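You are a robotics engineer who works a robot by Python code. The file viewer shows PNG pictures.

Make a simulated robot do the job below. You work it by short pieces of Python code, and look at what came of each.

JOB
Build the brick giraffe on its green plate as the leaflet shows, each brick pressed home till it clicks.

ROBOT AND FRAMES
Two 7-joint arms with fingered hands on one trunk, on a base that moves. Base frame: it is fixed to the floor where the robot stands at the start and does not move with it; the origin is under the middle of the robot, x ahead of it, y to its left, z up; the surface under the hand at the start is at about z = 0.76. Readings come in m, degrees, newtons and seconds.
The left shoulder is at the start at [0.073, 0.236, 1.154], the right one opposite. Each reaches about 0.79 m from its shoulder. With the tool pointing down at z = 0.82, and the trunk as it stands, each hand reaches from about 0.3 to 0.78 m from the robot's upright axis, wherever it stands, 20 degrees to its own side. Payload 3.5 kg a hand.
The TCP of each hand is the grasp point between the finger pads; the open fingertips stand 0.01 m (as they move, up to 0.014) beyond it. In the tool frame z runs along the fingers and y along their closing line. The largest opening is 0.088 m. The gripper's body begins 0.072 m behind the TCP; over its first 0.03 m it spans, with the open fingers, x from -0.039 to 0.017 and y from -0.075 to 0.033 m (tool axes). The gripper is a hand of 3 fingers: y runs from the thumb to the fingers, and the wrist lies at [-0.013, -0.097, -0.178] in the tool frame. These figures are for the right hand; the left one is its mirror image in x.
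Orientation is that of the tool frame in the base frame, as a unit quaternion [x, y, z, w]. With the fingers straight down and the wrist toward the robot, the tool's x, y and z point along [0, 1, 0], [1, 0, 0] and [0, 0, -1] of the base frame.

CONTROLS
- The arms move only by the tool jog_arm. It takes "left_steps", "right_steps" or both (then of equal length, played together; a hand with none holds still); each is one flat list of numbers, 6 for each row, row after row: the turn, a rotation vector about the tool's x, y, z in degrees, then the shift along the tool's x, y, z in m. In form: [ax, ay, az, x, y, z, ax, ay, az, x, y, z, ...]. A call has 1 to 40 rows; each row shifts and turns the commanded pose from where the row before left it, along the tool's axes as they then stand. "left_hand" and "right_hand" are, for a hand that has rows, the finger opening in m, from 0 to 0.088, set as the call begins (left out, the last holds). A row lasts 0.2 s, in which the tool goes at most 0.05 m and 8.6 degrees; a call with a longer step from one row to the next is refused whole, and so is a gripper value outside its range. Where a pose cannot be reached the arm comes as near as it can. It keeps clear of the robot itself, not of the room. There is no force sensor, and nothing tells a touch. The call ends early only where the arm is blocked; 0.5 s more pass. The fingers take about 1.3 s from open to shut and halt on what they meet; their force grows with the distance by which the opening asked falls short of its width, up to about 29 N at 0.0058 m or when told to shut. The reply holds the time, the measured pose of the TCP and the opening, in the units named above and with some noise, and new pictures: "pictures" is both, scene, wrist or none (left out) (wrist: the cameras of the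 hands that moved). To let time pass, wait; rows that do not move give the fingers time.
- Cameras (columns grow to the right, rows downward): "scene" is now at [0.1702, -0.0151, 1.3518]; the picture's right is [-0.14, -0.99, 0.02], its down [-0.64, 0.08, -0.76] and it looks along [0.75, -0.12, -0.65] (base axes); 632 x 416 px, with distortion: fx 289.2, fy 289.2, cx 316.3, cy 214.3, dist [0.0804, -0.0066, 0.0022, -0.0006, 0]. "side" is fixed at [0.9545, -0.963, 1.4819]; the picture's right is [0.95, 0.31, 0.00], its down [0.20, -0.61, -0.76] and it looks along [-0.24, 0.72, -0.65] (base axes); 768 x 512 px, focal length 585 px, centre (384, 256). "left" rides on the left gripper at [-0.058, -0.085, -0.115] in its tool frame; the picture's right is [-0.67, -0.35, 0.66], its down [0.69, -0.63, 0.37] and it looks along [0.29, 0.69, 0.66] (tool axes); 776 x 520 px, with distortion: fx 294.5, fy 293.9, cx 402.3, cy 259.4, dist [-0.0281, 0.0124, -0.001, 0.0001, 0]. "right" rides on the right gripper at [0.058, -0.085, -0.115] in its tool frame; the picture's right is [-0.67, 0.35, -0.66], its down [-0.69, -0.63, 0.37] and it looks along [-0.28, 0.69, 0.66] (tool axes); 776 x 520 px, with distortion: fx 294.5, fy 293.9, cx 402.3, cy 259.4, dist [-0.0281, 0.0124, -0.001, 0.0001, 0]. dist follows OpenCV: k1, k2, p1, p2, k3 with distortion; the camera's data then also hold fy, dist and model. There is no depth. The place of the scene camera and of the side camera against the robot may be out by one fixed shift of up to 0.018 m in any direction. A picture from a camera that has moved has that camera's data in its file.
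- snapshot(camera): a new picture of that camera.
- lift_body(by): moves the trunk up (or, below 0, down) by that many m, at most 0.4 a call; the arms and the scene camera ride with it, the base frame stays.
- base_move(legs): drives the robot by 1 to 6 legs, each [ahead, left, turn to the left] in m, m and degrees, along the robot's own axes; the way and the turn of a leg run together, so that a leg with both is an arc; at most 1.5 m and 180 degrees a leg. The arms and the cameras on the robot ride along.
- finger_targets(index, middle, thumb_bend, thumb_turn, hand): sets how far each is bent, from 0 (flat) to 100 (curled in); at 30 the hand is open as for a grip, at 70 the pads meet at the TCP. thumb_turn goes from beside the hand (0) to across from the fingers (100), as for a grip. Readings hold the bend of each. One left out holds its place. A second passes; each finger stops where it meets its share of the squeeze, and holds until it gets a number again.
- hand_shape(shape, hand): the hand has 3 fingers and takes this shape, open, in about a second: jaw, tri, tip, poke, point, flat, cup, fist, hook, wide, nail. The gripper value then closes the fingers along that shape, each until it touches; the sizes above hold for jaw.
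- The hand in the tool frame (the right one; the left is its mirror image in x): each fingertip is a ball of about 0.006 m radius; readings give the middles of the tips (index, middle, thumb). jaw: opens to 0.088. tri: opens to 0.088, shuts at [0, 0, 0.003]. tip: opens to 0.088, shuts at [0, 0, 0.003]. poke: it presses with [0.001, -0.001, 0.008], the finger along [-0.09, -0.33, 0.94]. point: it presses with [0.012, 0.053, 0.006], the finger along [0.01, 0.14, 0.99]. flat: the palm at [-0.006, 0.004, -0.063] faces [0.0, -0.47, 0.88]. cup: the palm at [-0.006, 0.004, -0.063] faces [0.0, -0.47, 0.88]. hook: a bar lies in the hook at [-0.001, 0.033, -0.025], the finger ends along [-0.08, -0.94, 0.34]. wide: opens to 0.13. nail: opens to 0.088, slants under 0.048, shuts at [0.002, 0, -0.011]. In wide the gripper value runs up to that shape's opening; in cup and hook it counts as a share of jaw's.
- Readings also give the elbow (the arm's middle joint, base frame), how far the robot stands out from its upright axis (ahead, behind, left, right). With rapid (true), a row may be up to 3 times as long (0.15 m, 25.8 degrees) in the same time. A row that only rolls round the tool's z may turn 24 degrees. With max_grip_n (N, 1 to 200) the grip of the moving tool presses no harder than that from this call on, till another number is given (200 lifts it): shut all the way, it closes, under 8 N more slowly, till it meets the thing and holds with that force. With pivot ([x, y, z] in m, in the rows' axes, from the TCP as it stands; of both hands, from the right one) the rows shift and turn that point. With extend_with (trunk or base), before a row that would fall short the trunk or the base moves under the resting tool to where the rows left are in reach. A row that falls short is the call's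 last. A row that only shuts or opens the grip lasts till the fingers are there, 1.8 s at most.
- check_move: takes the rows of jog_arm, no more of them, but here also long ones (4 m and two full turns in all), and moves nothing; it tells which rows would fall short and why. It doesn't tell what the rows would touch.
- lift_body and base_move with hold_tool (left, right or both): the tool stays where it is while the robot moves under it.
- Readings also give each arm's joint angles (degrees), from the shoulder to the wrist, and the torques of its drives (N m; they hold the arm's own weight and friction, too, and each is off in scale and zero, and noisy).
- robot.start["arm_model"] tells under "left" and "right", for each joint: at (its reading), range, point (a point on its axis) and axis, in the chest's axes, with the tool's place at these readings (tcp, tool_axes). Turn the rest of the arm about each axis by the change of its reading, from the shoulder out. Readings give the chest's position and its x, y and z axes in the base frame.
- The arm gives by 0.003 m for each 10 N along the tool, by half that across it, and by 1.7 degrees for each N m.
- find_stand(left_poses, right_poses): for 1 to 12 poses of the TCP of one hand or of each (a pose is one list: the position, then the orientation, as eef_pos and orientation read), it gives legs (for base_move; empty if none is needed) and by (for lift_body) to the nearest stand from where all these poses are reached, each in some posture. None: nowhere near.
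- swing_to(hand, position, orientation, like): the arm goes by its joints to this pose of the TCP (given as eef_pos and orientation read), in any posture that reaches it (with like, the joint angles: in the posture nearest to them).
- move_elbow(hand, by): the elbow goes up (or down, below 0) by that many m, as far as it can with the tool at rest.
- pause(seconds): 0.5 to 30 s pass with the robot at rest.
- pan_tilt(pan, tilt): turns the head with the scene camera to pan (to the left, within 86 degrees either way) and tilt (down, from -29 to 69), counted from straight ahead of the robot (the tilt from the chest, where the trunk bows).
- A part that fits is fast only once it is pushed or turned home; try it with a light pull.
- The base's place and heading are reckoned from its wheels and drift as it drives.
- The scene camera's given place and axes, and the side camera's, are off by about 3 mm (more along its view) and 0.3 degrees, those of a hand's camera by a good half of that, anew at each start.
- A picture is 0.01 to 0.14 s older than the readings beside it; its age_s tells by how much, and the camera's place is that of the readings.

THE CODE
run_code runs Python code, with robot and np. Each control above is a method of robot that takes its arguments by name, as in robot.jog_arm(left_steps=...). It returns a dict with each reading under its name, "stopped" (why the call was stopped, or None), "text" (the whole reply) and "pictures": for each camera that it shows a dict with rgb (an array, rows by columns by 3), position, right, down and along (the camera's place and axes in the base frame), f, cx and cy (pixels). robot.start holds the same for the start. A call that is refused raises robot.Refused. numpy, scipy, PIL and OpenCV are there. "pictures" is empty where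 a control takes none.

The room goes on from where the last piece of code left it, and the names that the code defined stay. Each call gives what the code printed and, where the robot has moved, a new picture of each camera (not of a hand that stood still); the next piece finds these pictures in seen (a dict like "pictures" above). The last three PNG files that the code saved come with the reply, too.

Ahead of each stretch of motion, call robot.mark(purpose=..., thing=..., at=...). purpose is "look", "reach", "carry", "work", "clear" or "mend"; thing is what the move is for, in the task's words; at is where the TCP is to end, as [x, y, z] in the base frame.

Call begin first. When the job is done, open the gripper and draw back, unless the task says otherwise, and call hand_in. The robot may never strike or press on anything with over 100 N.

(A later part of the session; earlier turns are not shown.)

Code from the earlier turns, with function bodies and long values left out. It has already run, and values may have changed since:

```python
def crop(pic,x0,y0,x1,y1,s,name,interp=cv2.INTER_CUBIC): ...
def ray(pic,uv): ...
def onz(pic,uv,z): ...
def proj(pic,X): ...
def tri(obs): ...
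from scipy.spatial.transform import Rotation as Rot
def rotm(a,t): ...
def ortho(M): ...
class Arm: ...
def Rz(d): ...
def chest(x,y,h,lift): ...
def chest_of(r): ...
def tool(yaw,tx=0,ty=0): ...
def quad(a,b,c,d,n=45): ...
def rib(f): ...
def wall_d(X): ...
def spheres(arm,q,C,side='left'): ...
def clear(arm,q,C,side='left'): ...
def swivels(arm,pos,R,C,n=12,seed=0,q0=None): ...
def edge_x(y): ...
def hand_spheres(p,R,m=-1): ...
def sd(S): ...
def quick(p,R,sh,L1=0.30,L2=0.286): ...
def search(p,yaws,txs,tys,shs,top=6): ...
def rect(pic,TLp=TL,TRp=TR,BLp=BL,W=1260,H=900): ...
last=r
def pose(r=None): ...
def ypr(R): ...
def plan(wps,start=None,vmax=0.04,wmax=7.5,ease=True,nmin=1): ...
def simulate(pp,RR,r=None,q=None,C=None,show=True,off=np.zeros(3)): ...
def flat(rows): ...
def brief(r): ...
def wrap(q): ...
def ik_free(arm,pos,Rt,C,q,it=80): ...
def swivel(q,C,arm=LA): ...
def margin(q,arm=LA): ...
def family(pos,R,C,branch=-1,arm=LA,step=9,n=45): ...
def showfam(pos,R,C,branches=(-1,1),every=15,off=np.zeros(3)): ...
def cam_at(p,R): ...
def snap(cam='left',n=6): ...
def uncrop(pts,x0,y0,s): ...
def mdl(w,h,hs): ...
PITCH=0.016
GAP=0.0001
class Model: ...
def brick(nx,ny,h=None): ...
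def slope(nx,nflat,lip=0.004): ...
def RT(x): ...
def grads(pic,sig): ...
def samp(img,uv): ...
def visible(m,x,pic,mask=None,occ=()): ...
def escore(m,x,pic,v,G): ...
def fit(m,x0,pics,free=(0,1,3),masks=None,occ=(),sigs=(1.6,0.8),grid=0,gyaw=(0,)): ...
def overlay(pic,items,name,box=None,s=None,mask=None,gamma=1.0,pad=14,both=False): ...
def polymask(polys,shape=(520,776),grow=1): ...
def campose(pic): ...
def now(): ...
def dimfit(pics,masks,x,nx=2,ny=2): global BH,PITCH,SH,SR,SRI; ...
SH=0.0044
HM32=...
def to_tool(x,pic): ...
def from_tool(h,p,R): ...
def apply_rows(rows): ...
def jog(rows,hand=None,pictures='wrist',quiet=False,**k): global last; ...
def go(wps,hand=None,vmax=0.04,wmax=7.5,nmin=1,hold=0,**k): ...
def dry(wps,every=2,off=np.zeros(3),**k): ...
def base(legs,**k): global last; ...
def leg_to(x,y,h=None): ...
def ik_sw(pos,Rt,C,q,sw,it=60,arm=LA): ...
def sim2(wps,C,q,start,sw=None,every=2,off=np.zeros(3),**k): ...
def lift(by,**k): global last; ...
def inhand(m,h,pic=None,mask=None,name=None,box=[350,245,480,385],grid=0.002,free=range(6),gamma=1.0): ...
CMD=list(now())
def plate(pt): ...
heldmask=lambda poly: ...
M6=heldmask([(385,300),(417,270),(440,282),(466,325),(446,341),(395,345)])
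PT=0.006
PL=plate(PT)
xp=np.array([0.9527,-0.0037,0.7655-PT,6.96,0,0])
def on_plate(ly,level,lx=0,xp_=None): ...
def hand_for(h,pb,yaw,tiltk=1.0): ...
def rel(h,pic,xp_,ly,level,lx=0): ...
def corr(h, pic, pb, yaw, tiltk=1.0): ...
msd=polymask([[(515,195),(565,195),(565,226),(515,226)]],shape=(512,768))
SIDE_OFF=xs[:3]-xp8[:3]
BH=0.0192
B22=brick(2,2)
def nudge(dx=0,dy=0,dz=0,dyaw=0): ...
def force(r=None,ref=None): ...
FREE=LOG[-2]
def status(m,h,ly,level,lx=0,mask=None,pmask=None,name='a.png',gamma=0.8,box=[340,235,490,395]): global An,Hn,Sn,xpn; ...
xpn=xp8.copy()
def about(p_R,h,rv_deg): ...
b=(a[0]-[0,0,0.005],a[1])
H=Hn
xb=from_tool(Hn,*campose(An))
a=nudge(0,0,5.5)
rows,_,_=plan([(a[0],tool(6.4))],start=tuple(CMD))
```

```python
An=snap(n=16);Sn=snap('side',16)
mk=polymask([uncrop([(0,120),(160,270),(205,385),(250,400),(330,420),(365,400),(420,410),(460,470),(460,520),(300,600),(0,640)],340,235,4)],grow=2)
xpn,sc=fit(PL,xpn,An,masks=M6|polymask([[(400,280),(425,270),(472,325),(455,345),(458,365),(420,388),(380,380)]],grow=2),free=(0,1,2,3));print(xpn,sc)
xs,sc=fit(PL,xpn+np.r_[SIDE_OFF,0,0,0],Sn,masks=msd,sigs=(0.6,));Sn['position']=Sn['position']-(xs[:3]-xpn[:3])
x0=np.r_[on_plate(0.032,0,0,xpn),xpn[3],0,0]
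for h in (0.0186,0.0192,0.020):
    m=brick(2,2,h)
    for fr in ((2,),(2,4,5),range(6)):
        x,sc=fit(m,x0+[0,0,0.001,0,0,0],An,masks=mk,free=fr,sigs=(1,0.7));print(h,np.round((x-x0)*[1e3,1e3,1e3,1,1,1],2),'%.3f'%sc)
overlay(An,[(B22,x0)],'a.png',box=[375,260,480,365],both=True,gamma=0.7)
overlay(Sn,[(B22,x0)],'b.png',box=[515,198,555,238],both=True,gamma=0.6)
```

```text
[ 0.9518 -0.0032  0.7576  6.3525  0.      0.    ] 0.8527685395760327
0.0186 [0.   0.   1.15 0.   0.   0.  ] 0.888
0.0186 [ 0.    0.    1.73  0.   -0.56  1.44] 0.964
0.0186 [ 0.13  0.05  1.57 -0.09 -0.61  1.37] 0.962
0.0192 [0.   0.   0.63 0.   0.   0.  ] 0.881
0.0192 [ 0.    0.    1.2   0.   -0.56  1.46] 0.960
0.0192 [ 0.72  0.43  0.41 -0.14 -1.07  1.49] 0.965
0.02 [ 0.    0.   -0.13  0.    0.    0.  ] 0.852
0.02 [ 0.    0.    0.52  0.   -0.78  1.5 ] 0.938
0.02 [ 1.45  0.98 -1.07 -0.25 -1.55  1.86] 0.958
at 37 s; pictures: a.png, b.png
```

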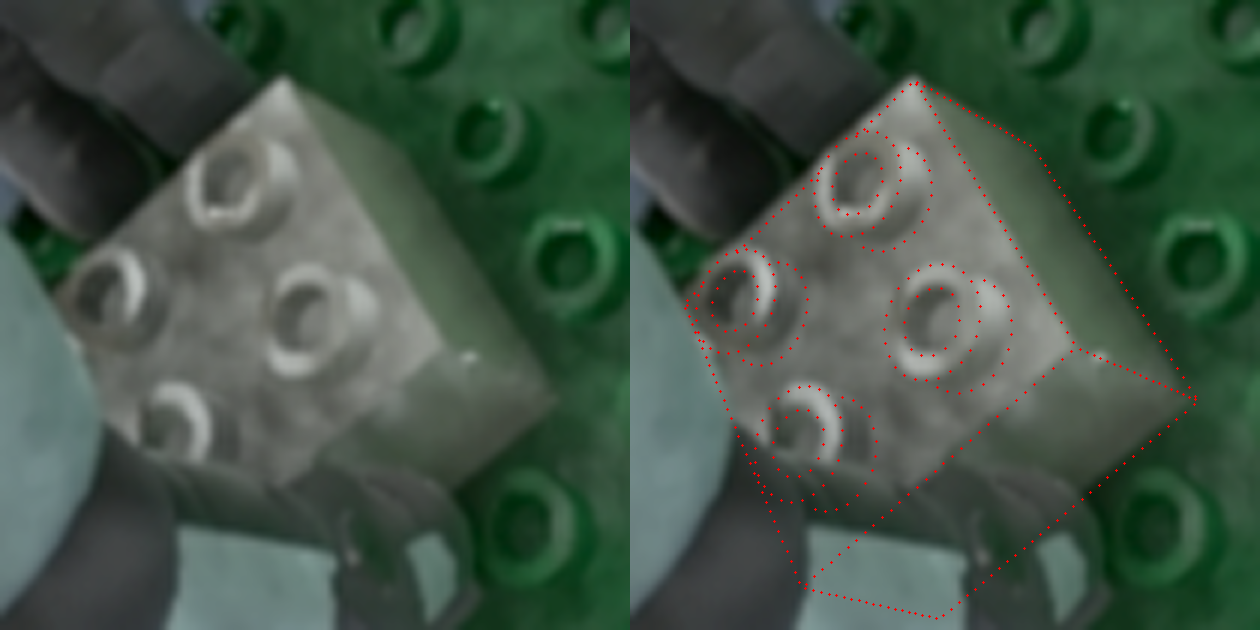

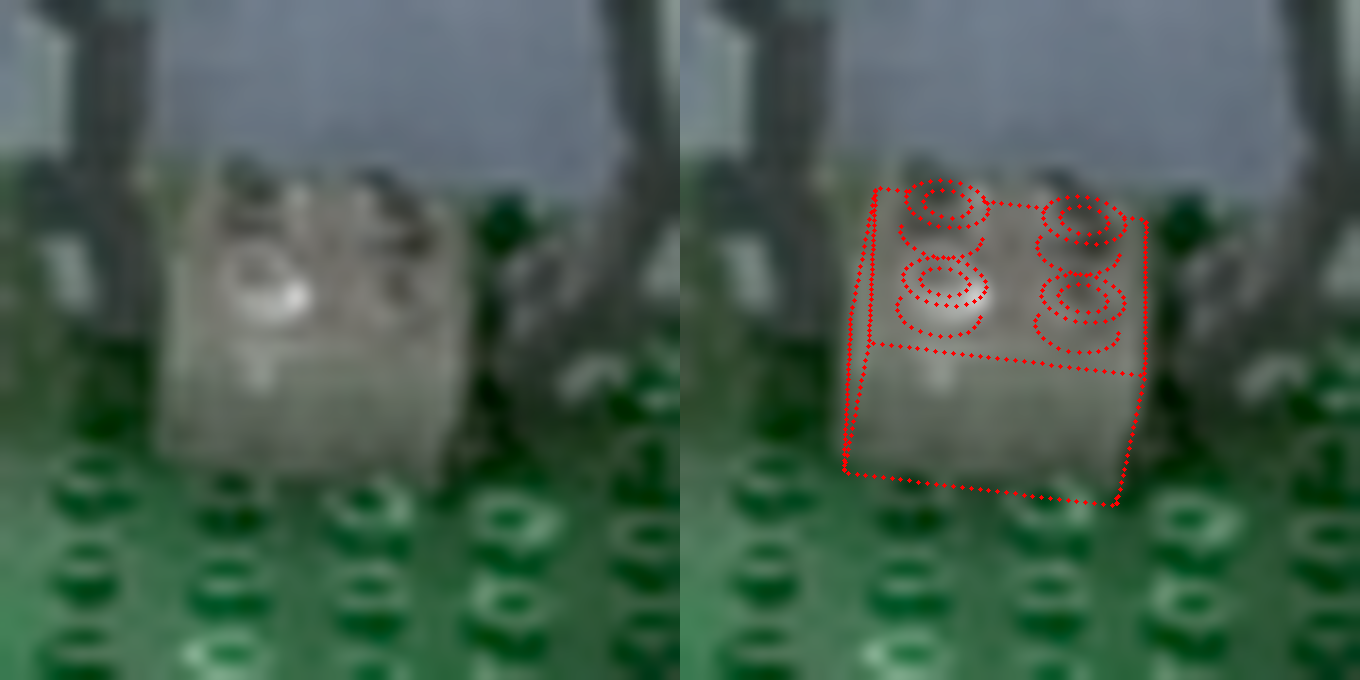

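```python
xb=x0+[0,0,0.0012,0,-0.5,1.4]
robot.mark(purpose="work",thing="white 2x2 brick",at=list(CMD[0]-[0,0,0.003]))
a=nudge(0.8,0.6,-1.0)
r=go([a],hand=0,max_grip_n=22,hold=4,quiet=True)
print(r['left_grip_width'],r['left_fingertips'])
FREE2=r
r=go([nudge(0,0,-14)],vmax=0.003)
print('force',force(ref=FREE))
def seat(m,ly,level,lx=0,mask=None,pmask=None,name='a.png',box=[360,245,485,375],yaw=0,gamma=0.7,occ=(),z0=0.001):
    global xpn,An
    An=snap(n=10)
    xpn,sc=fit(PL,xpn,An,masks=M7 if pmask is None else pmask,free=(0,1,2,3));print('plate',xpn[:4],'%.3f'%sc)
    x0=np.r_[on_plate(ly,level,lx,xpn),xpn[3]+yaw,0,0];mk_=HM32 if mask is None else mask
    for fr in ((2,4,5),range(6)):
        x,sc=fit(m,x0+[0,0,z0,0,0,0],An,masks=mk_,free=fr,sigs=(1.3,0.7),occ=occ);print(' seat',np.round((x-x0)*[1e3,1e3,1e3,1,1,1],2),'%.3f'%sc)
    overlay(An,[(m,x0)],name,box=box,both=True,gamma=gamma);return x0
M7=M6|polymask([[(400,280),(425,268),(472,325),(455,345),(458,365),(420,388),(380,380)]],grow=2)
seat(B22,0.032,0)
```

```text
cam-pose [0.9475 0.0291 0.7835] [ 6.07 -0.08 -0.4 ] | err mm [-0.  -0.7  0.7] deg [-0.39 -0.12 -0.33] sw 55
0.025 [[-0.0039, 0.0189, 0.0033], [0.0099, 0.0188, 0.0027], [0.0001, -0.0202, 0.0014]]
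t 39.3 stop None p [0.9467 0.0281 0.7794] ypr [ 6.16 -0.54 -0.6 ] w 0.0242 
 q [7.9, 77.5, -46.4, 56.8, 62.5, -46.7, 112.0] elb [0.6982, 0.1907, 1.1423] 
 tq [2.02, 1.91, -1.07, 0.05, 1.12, 0.57, 0.05] tips [[-0.004, 0.0184, 0.0026], [0.0099, 0.0188, 0.0027], [0.0003, -0.0193, 0.0018]] 
 base [0.166, 0.2016, -84.0] chest [0.1613, 0.2137, 1.228]
 cam-pose [0.947  0.0296 0.7803] [ 6.26 -0.54 -0.52] | err mm [-0.5 -0.2 11.5] deg [-0.45 -0.59 -0.14] sw 56
force [-5.2633  3.1203 26.0494]
plate [ 0.9525 -0.0012  0.7576  6.4358] 0.868
 seat [ 0.    0.    0.3   0.   -0.35  0.24] 0.828
 seat [ 0.77  0.51 -0.61  0.24 -0.82  0.37] 0.837
at 39 s; pictures: scene, right, left, side, a.png
```

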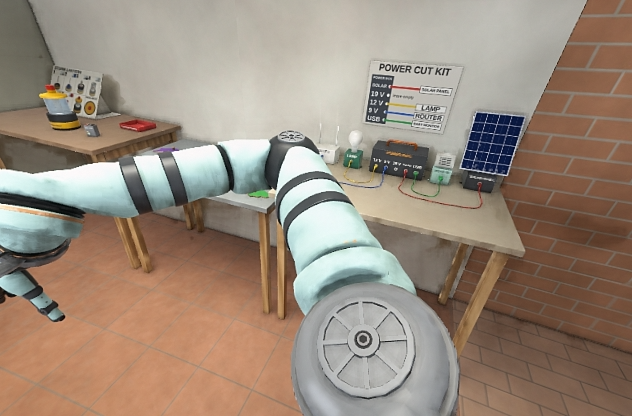

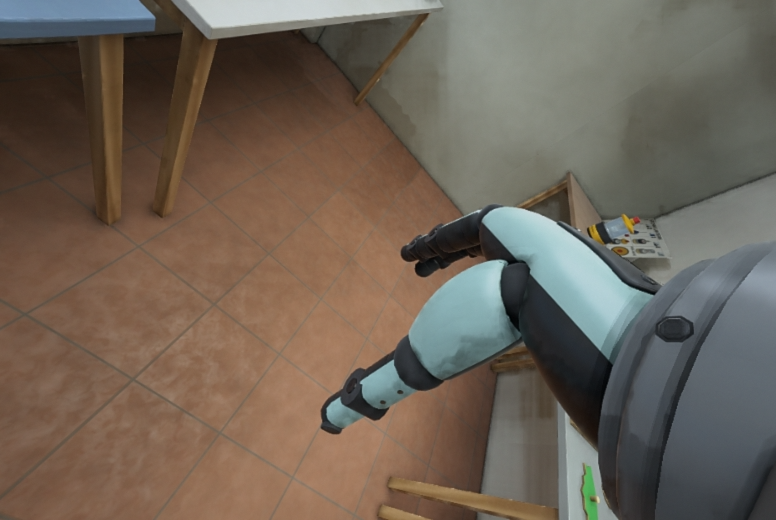

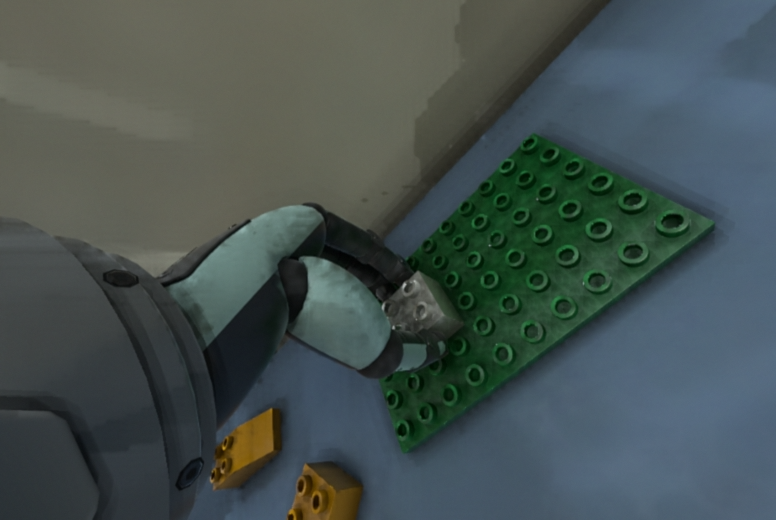

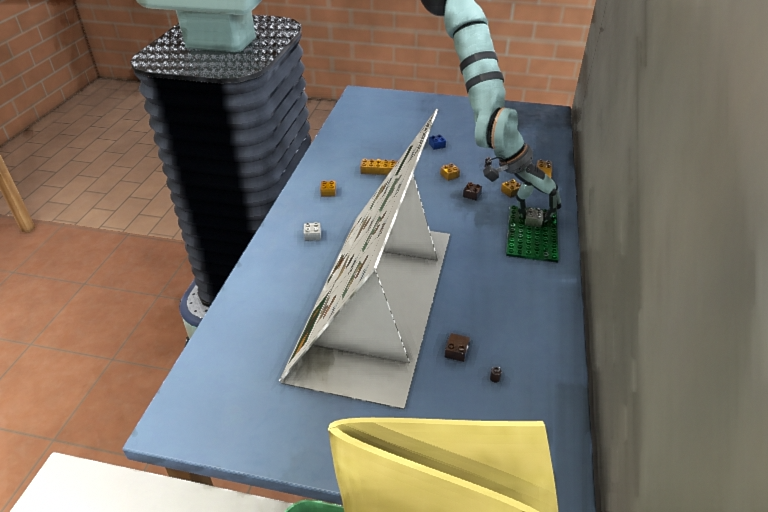

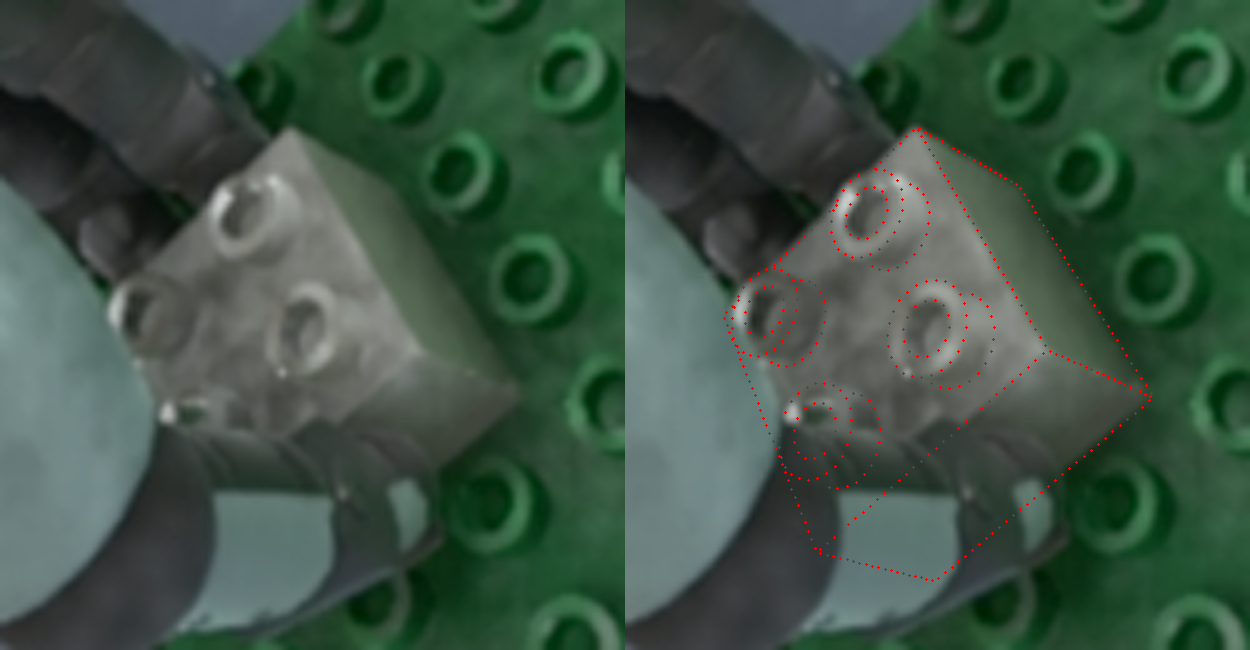

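```python
robot.mark(purpose="work",thing="white 2x2 brick",at=list(CMD[0]+[0,0,0.015]))
r=go([nudge(0,0,15.5)],vmax=0.008,hand=0,max_grip_n=12)
print('force',force(ref=FREE))
An=snap(n=10)
xl,sc=fit(PL,xpn+[0,0,0.002,0,0,0],An,masks=M7,free=range(6),sigs=(2,1.3,0.7));print('plate',xl,sc)
R_,t_=RT(xl);xb0=np.r_[t_+R_@[0,0.032,PT],xl[3:]]
x,sc=fit(B22,xb0,An,masks=HM32,free=(2,4,5));print(np.round((x-xb0)*[1e3,1e3,1e3,1,1,1],2),sc)
overlay(An,[(PL,xl),(B22,xb0)],'a.png',gamma=0.7)
```

```text
t 40.5 stop None p [0.9474 0.0286 0.7835] ypr [ 6.16  0.09 -0.08] w 0.0255 
 q [7.0, 79.1, -46.0, 59.2, 63.4, -47.7, 112.9] elb [0.7019, 0.1933, 1.1519] 
 tq [4.56, 14.46, 2.71, -2.22, -0.13, 0.03, 0.12] tips [[-0.0041, 0.019, 0.0036], [0.0089, 0.0186, 0.0034], [0.0005, -0.0205, 0.0016]] 
 base [0.1661, 0.2015, -84.0] chest [0.1662, 0.2125, 1.2257]
 cam-pose [0.9476 0.0294 0.7829] [ 6.12 -0.02 -0.22] | err mm [ 0.1 -0.4 -1.4] deg [-0.22 -0.04 -0.28] sw 56
force [ 2.9508 -2.4099 -3.8559]
plate [ 0.9521 -0.0018  0.7586  5.3664  0.4261  0.2074] 0.8718603933904795
[ 0.    0.    0.14  0.   -0.16  0.2 ] 0.9249138056686543
at 40 s; pictures: scene, right, left, side, a.png
```

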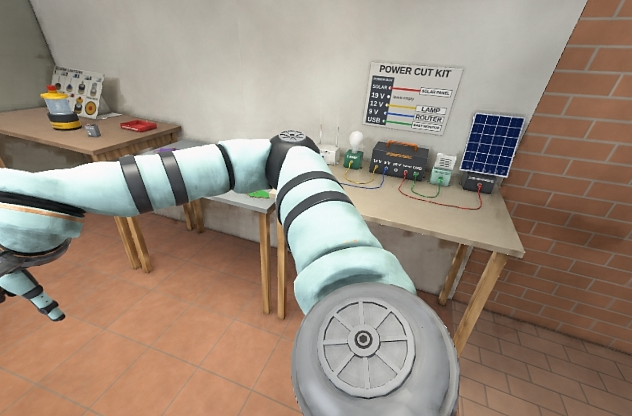

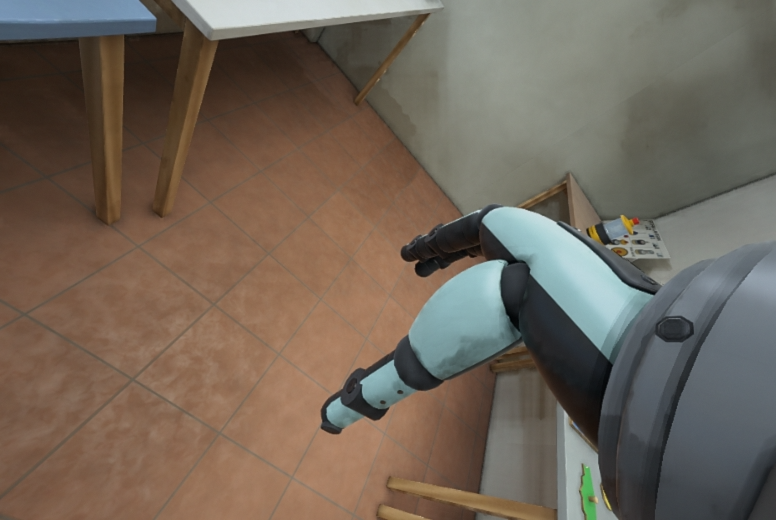

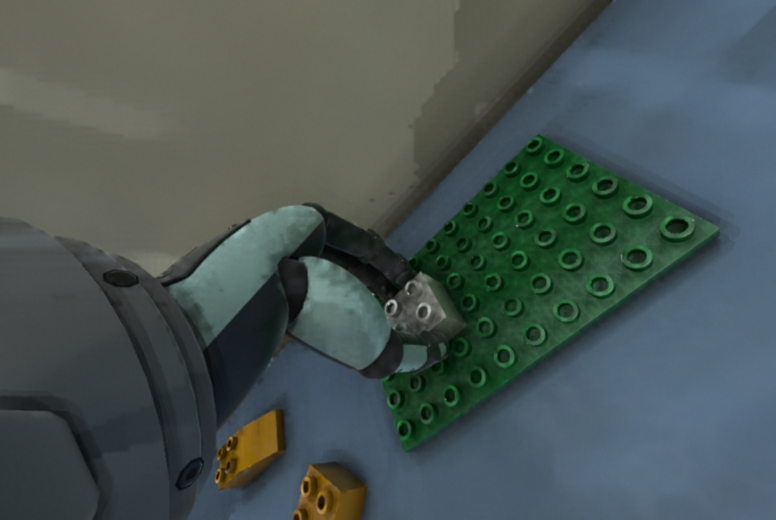

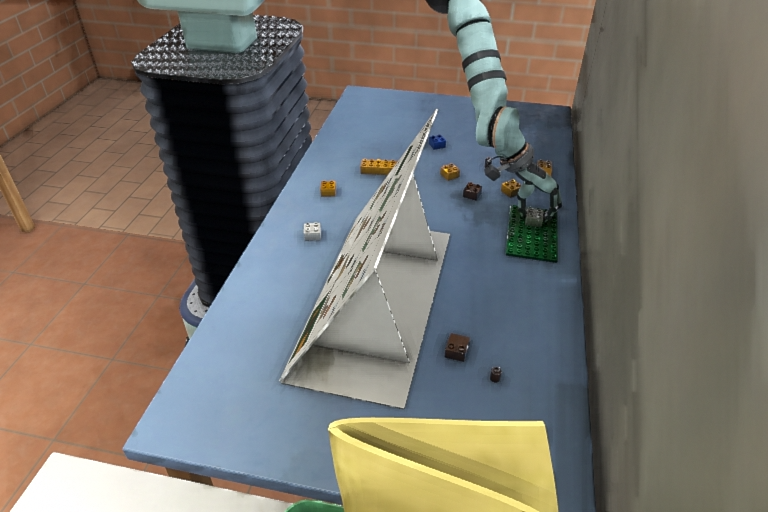

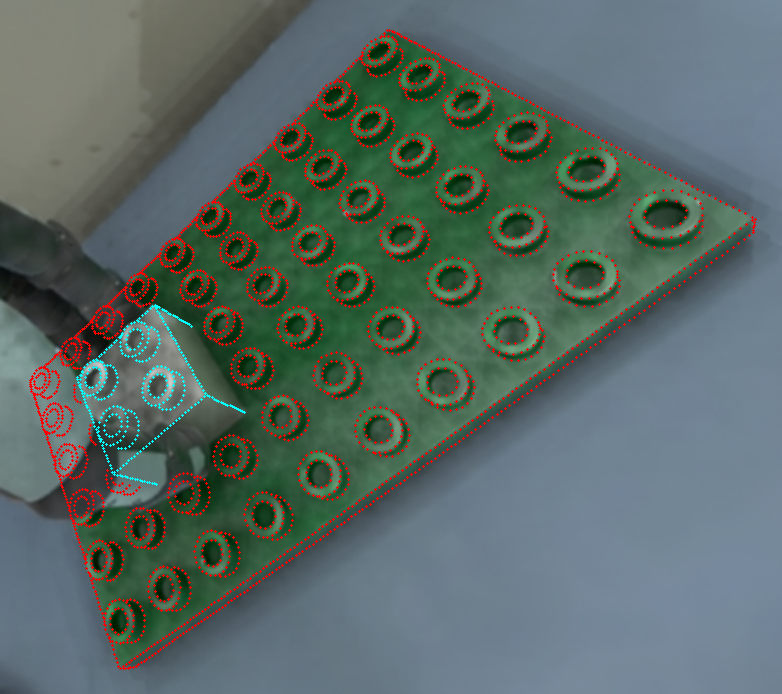

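```python
print('seated in hand',to_tool(xb0,An)[0],last['left_fingertips'])
Aseat=An;xseat=xb0.copy()
robot.mark(purpose="clear",thing="white 2x2 brick",at=[0.93,0.035,0.825])
rows1,_,_=plan([nudge(0,0,-2)],start=tuple(CMD))
r=jog(rows1,quiet=True)
rows2,_,_=plan([(CMD[0]+[0,0,0.02],CMD[1]),(np.array([0.925,0.04,0.825]),tool(2))],start=tuple(CMD),vmax=0.025)
r=jog(np.vstack([np.zeros((2,6)),rows2]),hand=0.054)
A9=snap(n=16)
HM54=polymask([[(200,200),(330,205),(415,262),(412,282),(385,295),(385,325),(440,345),(466,362),(464,388),(420,402),(200,420)]],grow=1)
xpn,sc=fit(PL,xl*[1,1,0,1,0,0]+[0,0,0.7578,0,0,0],A9,masks=HM54,occ=[(B22,xb0)],free=(0,1,2,3));print(xpn,sc)
x0=np.r_[on_plate(0.032,0,0,xpn),xpn[3],0,0]
for fr in ((2,4,5),range(6)):
    x,sc=fit(B22,x0,A9,masks=HM54,free=fr);print(np.round((x-x0)*[1e3,1e3,1e3,1,1,1],2),sc)
overlay(A9,[(B22,x0)],'a.png',both=True,mask=HM54,gamma=0.7,pad=25)
```

```text
seated in hand [0.0006 0.0016 0.0182] [[-0.0041, 0.019, 0.0036], [0.0089, 0.0186, 0.0034], [0.0005, -0.0205, 0.0016]]
 cam-pose [0.9485 0.0289 0.7829] [ 6.23 -0.07 -0.12] | err mm [ 1.  -1.   0.6] deg [-0.11 -0.08 -0.17] sw 56
t 43.6 stop None p [0.9247 0.0373 0.8251] ypr [ 1.94  0.09 -0.4 ] w 0.0545 
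 q [-1.6, 90.9, -44.3, 76.6, 61.1, -46.5, 121.4] elb [0.7084, 0.2173, 1.206] 
 tq [4.54, 13.04, 2.44, -2.47, -0.15, 0.04, 0.19] tips [[-0.0046, 0.0331, 0.0036], [0.0097, 0.0329, 0.0035], [-0.0005, -0.034, 0.0022]] 
 base [0.166, 0.2016, -84.0] chest [0.1654, 0.213, 1.227]
 cam-pose [0.9246 0.0389 0.8265] [ 1.89 -0.15 -0.45] | err mm [-0.4 -1.1  1.5] deg [-0.44 -0.17 -0.11] sw 47
[ 0.9504 -0.0026  0.7597  5.2157  0.      0.    ] 0.8768269018506035
[ 0.    0.    0.79  0.   -1.32  0.28] 1.0511984765110607
[ 0.11 -0.01  0.72 -0.12 -1.53  0.14] 1.0509599869528945
at 44 s; pictures: scene, left, side, a.png
```

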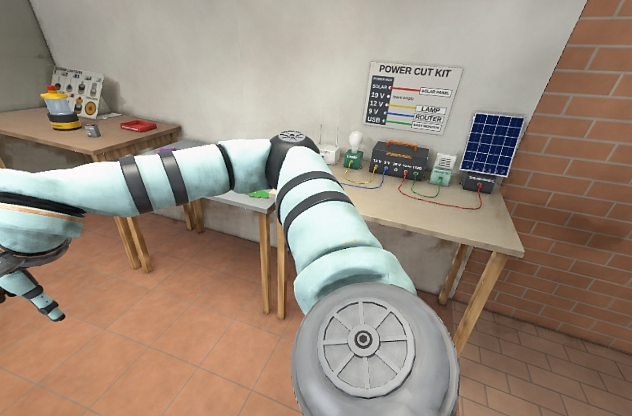

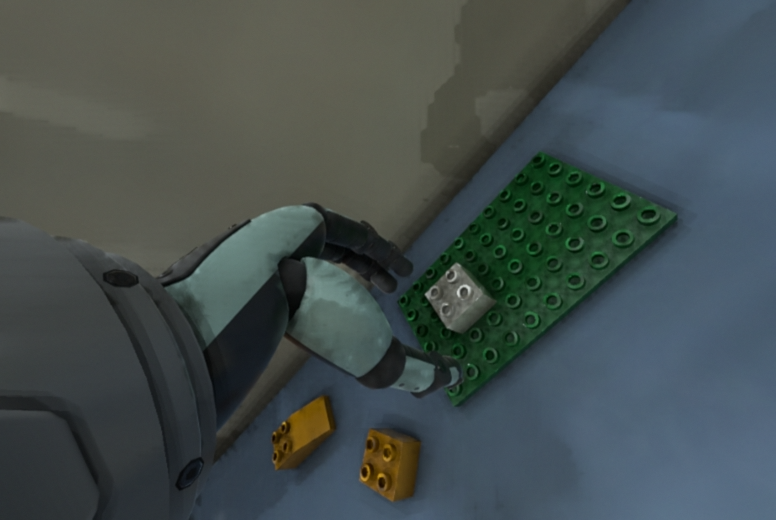

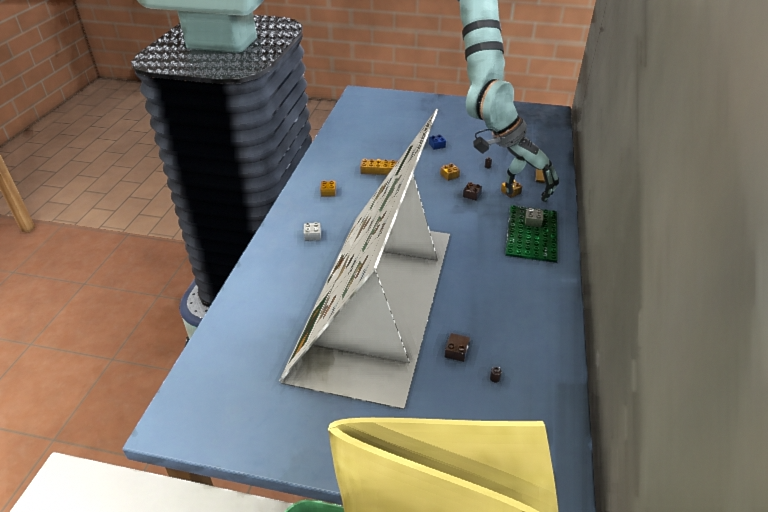

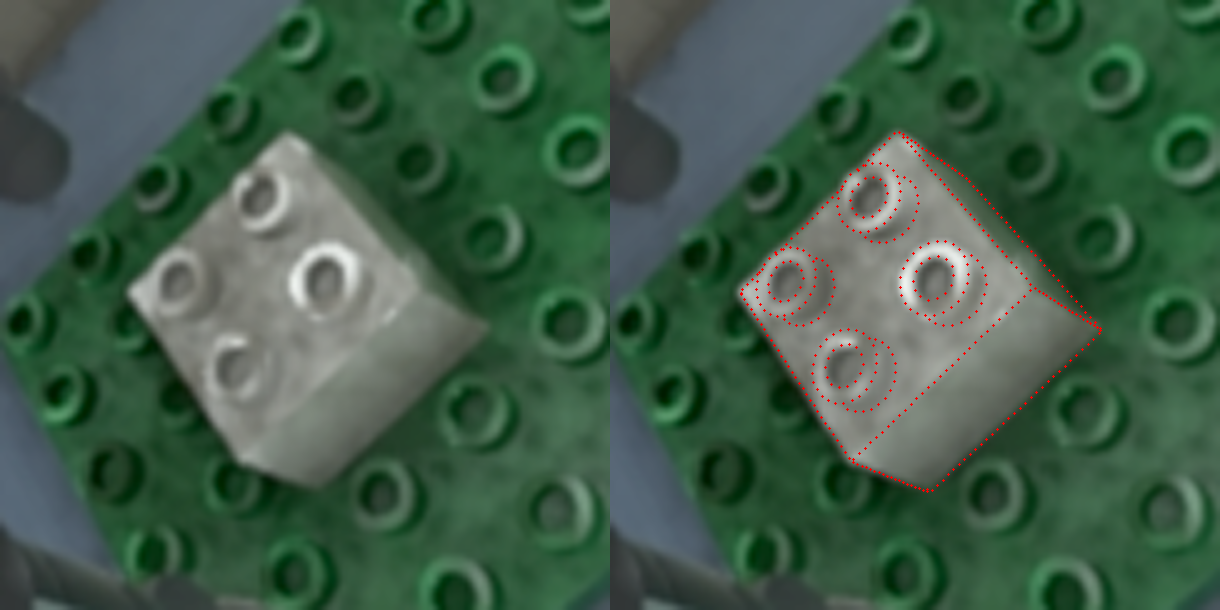

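```python
import copy
def only(m,zmin,zmax=1):
    o=copy.deepcopy(m);o.W=np.where((o.P[:,2]>=zmin)&(o.P[:,2]<=zmax),o.W,0);return o
PLs=only(PL,PT+SH-1e-5)
def edge_res(m,x,pic,mask,sel,occ=(),rng=2.0):
    # mean shift (px) along the outward normal of the picture, per selected group
    G=grads(pic,0.7);v=visible(m,x,pic,mask,occ)&sel;R,t=RT(x);X=m.P[v]@R.T+t;uv=proj(pic,X);d=proj(pic,X+m.T[v]@R.T*1e-4)-uv
    if v.sum()<4:return None
    d/=np.linalg.norm(d,axis=1)[:,None];n=np.c_[d[:,1],-d[:,0]];c=proj(pic,t+R@[0,0,BH/2]);n*=np.sign(((uv-c)*n).sum(1))[:,None]
    ss=np.arange(-rng,rng+.01,.05);pr=[np.linalg.norm((samp(G[0],uv+s*n)*n[:,:1]+samp(G[1],uv+s*n)*n[:,1:]).mean(0)) for s in ss]
    return round(ss[np.argmax(pr)],2),int(v.sum())
for nm,pic,mk_,pm,xq in (('A9',A9,HM54,HM54,xpn),('Aseat',Aseat,HM32,M7,xl)):
    xq2,sc=fit(PLs,xq,pic,masks=pm,occ=[(B22,np.r_[on_plate(0.032,0,0,xq),xq[3:]])],free=range(6),sigs=(0.7,));print(nm,'plate studs only',np.round((xq2-xq)*[1e3,1e3,1e3,1,1,1],2),xq2)
    x0=np.r_[on_plate(0.032,0,0,xq2),xq2[3:]]
    for lab,m in (('studs',only(B22,BH+SH-1e-5)),('top',only(B22,BH-1e-5)),('all',B22)):
        x,sc=fit(m,x0,pic,masks=mk_,free=(2,),sigs=(0.7,));print('  ',lab,np.round((x-x0)[2]*1e3,2),end='')
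    print()
    Pm=B22.P;hw=PITCH-GAP-1e-6
    for lab,sel in (('top -x',(abs(Pm[:,2]-BH)<1e-6)&(Pm[:,0]<-hw)),('top +x',(abs(Pm[:,2]-BH)<1e-6)&(Pm[:,0]>hw)),('top -y',(abs(Pm[:,2]-BH)<1e-6)&(Pm[:,1]<-hw)),('top +y',(abs(Pm[:,2]-BH)<1e-6)&(Pm[:,1]>hw)),('bot -x',(abs(Pm[:,2])<1e-6)&(Pm[:,0]<-hw)),('bot -y',(abs(Pm[:,2])<1e-6)&(Pm[:,1]<-hw)),('vert -x+y',(Pm[:,0]<-hw)&(Pm[:,1]>hw)),('vert +x-y',(Pm[:,0]>hw)&(Pm[:,1]<-hw))):
        print('     ',lab,edge_res(B22,x0,pic,mk_,sel))
```

```text
A9 plate studs only [-0.09 -0.01  0.1  -0.02  0.04 -0.03] [ 0.9504 -0.0026  0.7598  5.1987  0.0425 -0.0345]
   studs -0.09   top 0.06   all 0.15
      top -x (np.float64(0.45), 31)
      top +x (np.float64(0.5), 27)
      top -y (np.float64(0.4), 31)
      top +y (np.float64(0.4), 31)
      bot -x (np.float64(-0.45), 31)
      bot -y (np.float64(-0.2), 31)
      vert -x+y (np.float64(0.1), 19)
      vert +x-y (np.float64(0.05), 19)
Aseat plate studs only [-0.06 -0.02  0.04 -0.04  0.02 -0.06] [ 0.952  -0.0018  0.7586  5.3312  0.4416  0.1457]
   studs -0.02   top 0.04   all 0.09
      top -x (np.float64(-0.35), 9)
      top +x (np.float64(0.4), 21)
      top -y (np.float64(-0.05), 31)
      top +y None
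      bot -x (np.float64(-0.55), 13)
      bot -y (np.float64(-0.4), 31)
      vert -x+y None
      vert +x-y (np.float64(-0.15), 19)
at 44 s; pictures: none, as the robot has not moved
```

```python
def visb(m,dz=0.0005):
    m.P=m.P.copy();b=np.abs(m.P[:,2])<1e-7;m.P[b,2]=dz;return m
B22=visb(brick(2,2));B22s=only(B22,BH-1e-5)
ZT=0.7585
OFF=np.array([-0.004,0.005,0])
w=[([0.76,0.07,0.83],tool(-25)),([0.615,0.03,0.835],tool(-52)),([0.555,-0.08,0.825],tool(-64)),([0.541,-0.146,0.805],tool(-67.2))]
qs=dry(w,off=OFF)
```

```text
[0.925 0.04  0.825] [ -1.  90. -44.  76.  62. -47. 120.] e0.0000 elb [0.71 0.22 1.21] clr [0.093 0.057]
[0.87  0.058 0.827] [-11.  98. -43.  93.  45. -44. 136.] e0.0000 elb [0.71 0.23 1.24] clr [0.074 0.111]
[0.795 0.069 0.829] [-20. 102. -41. 110.  25. -48. 153.] e0.0000 elb [0.71 0.23 1.27] clr [0.086 0.186]
[0.721 0.067 0.831] [-23. 103. -41. 123.  15. -57. 156.] e0.0000 elb [0.71 0.24 1.27] clr [0.115 0.262]
[0.648 0.047 0.834] [-21.  97. -41. 132.  13. -65. 147.] e0.0000 elb [0.71 0.24 1.24] clr [0.075 0.26 ]
[0.592 0.005 0.834] [-12.  89. -42. 135.  17. -70. 130.] e0.0000 elb [0.71 0.24 1.2 ] clr [0.043 0.26 ]
[ 0.56  -0.063  0.827] [  2.  78. -45. 129.  27. -73. 115.] e0.0000 elb [0.7  0.21 1.14] clr [0.051 0.271]
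[ 0.543 -0.134  0.81 ] [ 14.  68. -48. 118.  32. -72. 104.] e0.0000 elb [0.68 0.17 1.1 ] clr [0.065 0.293]
[ 0.541 -0.146  0.805] [ 16.  67. -49. 115.  32. -71. 102.] e0.0000 elb [0.68 0.16 1.09] clr [0.066 0.298]
15 ['every row is in reach', 'left fingertips at the last pose, as now bent (base frame): [[0.548, -0.179, 0.801], [0.562, -0.173, 0.802], [0.527, -0.115, 0.802]]']
at 44 s; pictures: scene, side
```

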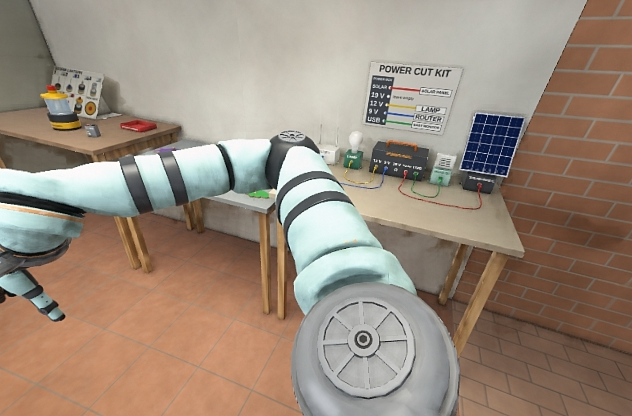

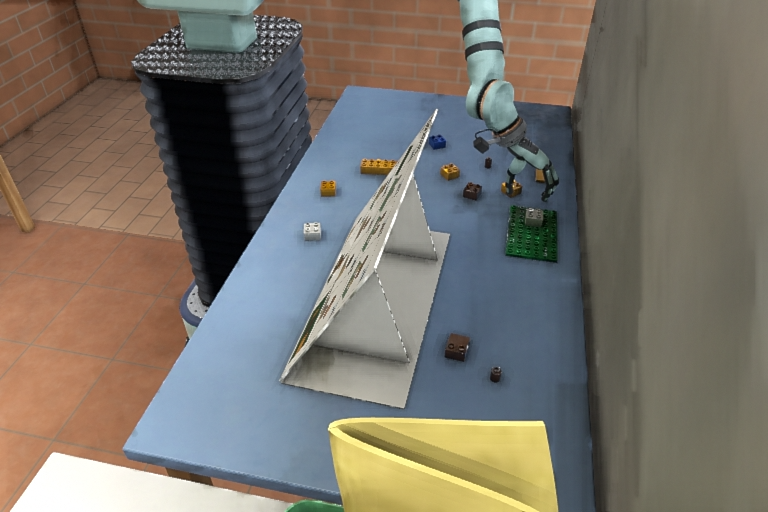

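```python
robot.mark(purpose="reach",thing="white 2x2 brick",at=[0.541,-0.146,0.805])
r=go(w)
def locate(m,x,mask=None,grid=0.003,gyaw=(-4,0,4),name='a.png',pic=None,gamma=0.8,occ=()):
    pic=pic or snap();mask=HM54 if mask is None else mask
    x,sc=fit(m,x,pic,masks=mask,grid=grid,gyaw=gyaw,occ=occ);print('z fixed',x[:4],'%.3f'%sc)
    x2,sc=fit(m,x,pic,masks=mask,free=(0,1,2,3),sigs=(1,0.7),occ=occ);print('z free ',x2[:4],'%.3f'%sc)
    overlay(pic,[(m,x)],name,mask=mask,both=True,gamma=gamma);return x,x2,pic
xa,xb_,Ap=locate(B22,[0.541,-0.148,ZT,22.8])
```

```text
t 47.7 stop None p [ 0.5401 -0.1464  0.8038] ypr [-67.27  -0.22  -0.05] w 0.0545 
 q [16.8, 67.5, -51.1, 115.6, 31.2, -70.3, 104.4] elb [0.6797, 0.1518, 1.1015] 
 tq [6.78, 7.93, 3.26, 0.71, -0.26, 0.05, 0.14] tips [[-0.0046, 0.0331, 0.0036], [0.0097, 0.0329, 0.0035], [-0.0005, -0.034, 0.0022]] 
 base [0.166, 0.2016, -84.0] chest [0.1648, 0.2135, 1.2286]
 cam-pose [ 0.5408 -0.147   0.8055] [-67.18  -0.32  -0.04] | err mm [-0.2 -1.   0.5] deg [-0.31 -0.09  0.02] sw 89
z fixed [ 0.5399 -0.1455  0.7585 23.1337] 0.990
z free  [ 0.5403 -0.1457  0.7579 23.1136] 1.025
at 48 s; pictures: scene, left, side, a.png
```

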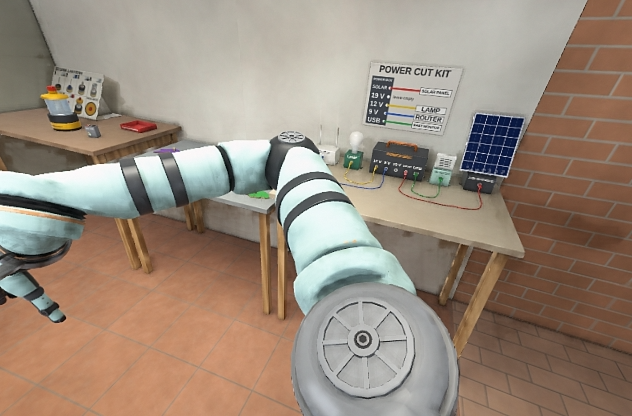

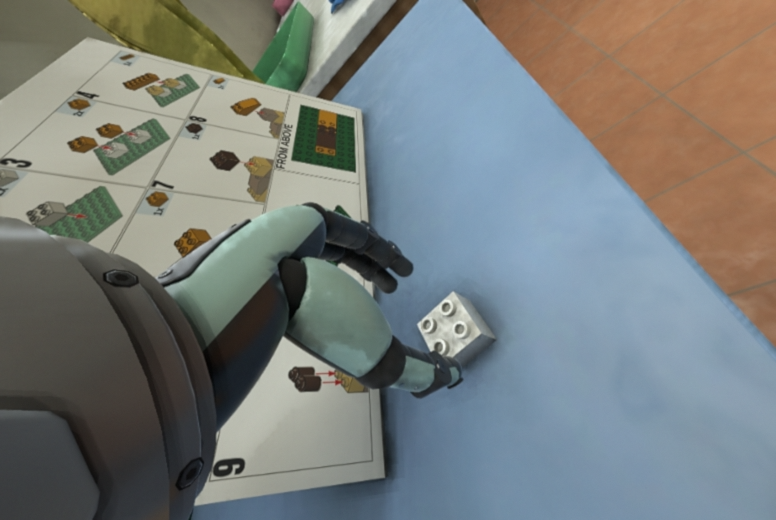

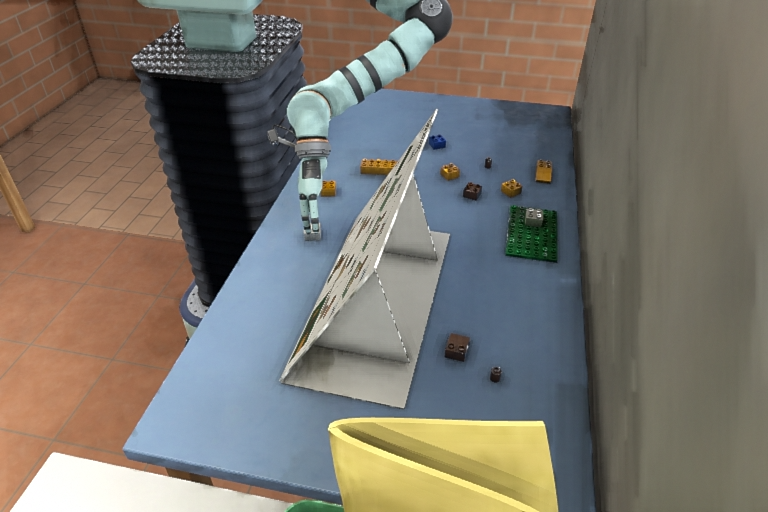

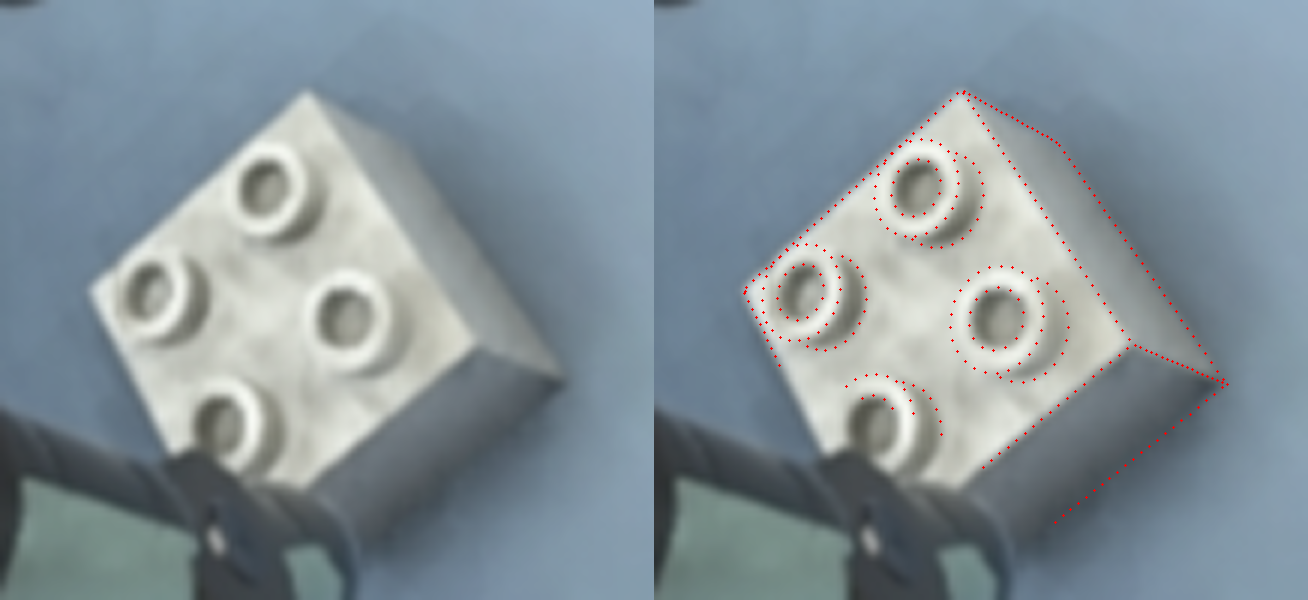

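```python
F180=np.diag([1,-1,-1.])
def grasp(x,pic,yaw,h0=(0.001,0.0012,0.0178),n=10,hand=None,rel_=True):
    R=tool(yaw);pt=np.array(x[:3])-R@np.array(h0)
    p,Rm=campose(pic);e=(p-CMD[0])*0.5
    r=go([(pt-e+[0,0,0.012],R),(pt-e,R)],vmax=0.02,hand=hand,quiet=True)
    r=jog(np.zeros((1,6)),hand=0,max_grip_n=n);return r
xg=(xa+xb_)/2
robot.mark(purpose="reach",thing="white 2x2 brick",at=list(xg[:3]+[0,0,0.0178]))
r=grasp(xg,Ap,xg[3]-90)
Ag=snap()
xa2,xb2,_=locate(B22,xg,mask=HM32,pic=Ag,grid=0.002)
print(to_tool(xa2,Ag)[0],to_tool(xb2,Ag)[0])
```

```text
cam-pose [ 0.5376 -0.1446  0.7758] [-67.14  -0.26  -0.04] | err mm [-1.2 -0.3  0.1] deg [-0.25 -0.06 -0.26] sw 90
t 50.6 stop None p [ 0.537  -0.1455  0.7756] ypr [-67.04  -0.25   0.07] w 0.0248 
 q [15.7, 63.7, -52.3, 110.9, 26.6, -67.5, 103.9] elb [0.6704, 0.1519, 1.0847] 
 tq [7.32, 6.86, 3.14, 0.97, -0.25, -0.02, 0.14] tips [[-0.0042, 0.0164, 0.0042], [0.0088, 0.0177, 0.0042], [0.0001, -0.0221, 0.0017]] 
 base [0.1661, 0.2016, -84.0] chest [0.1648, 0.2135, 1.2286]
 cam-pose [ 0.5376 -0.1447  0.7761] [-67.14  -0.29  -0.03] | err mm [-1.2 -0.3  0.4] deg [-0.27 -0.09 -0.26] sw 90
z fixed [ 0.5388 -0.1444  0.7582 23.0721] 1.005
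z free  [ 0.5391 -0.1447  0.7577 22.9815] 1.039
[0.0011 0.0001 0.0179] [0.0013 0.0005 0.0184]
at 51 s; pictures: scene, left, side, a.png
```

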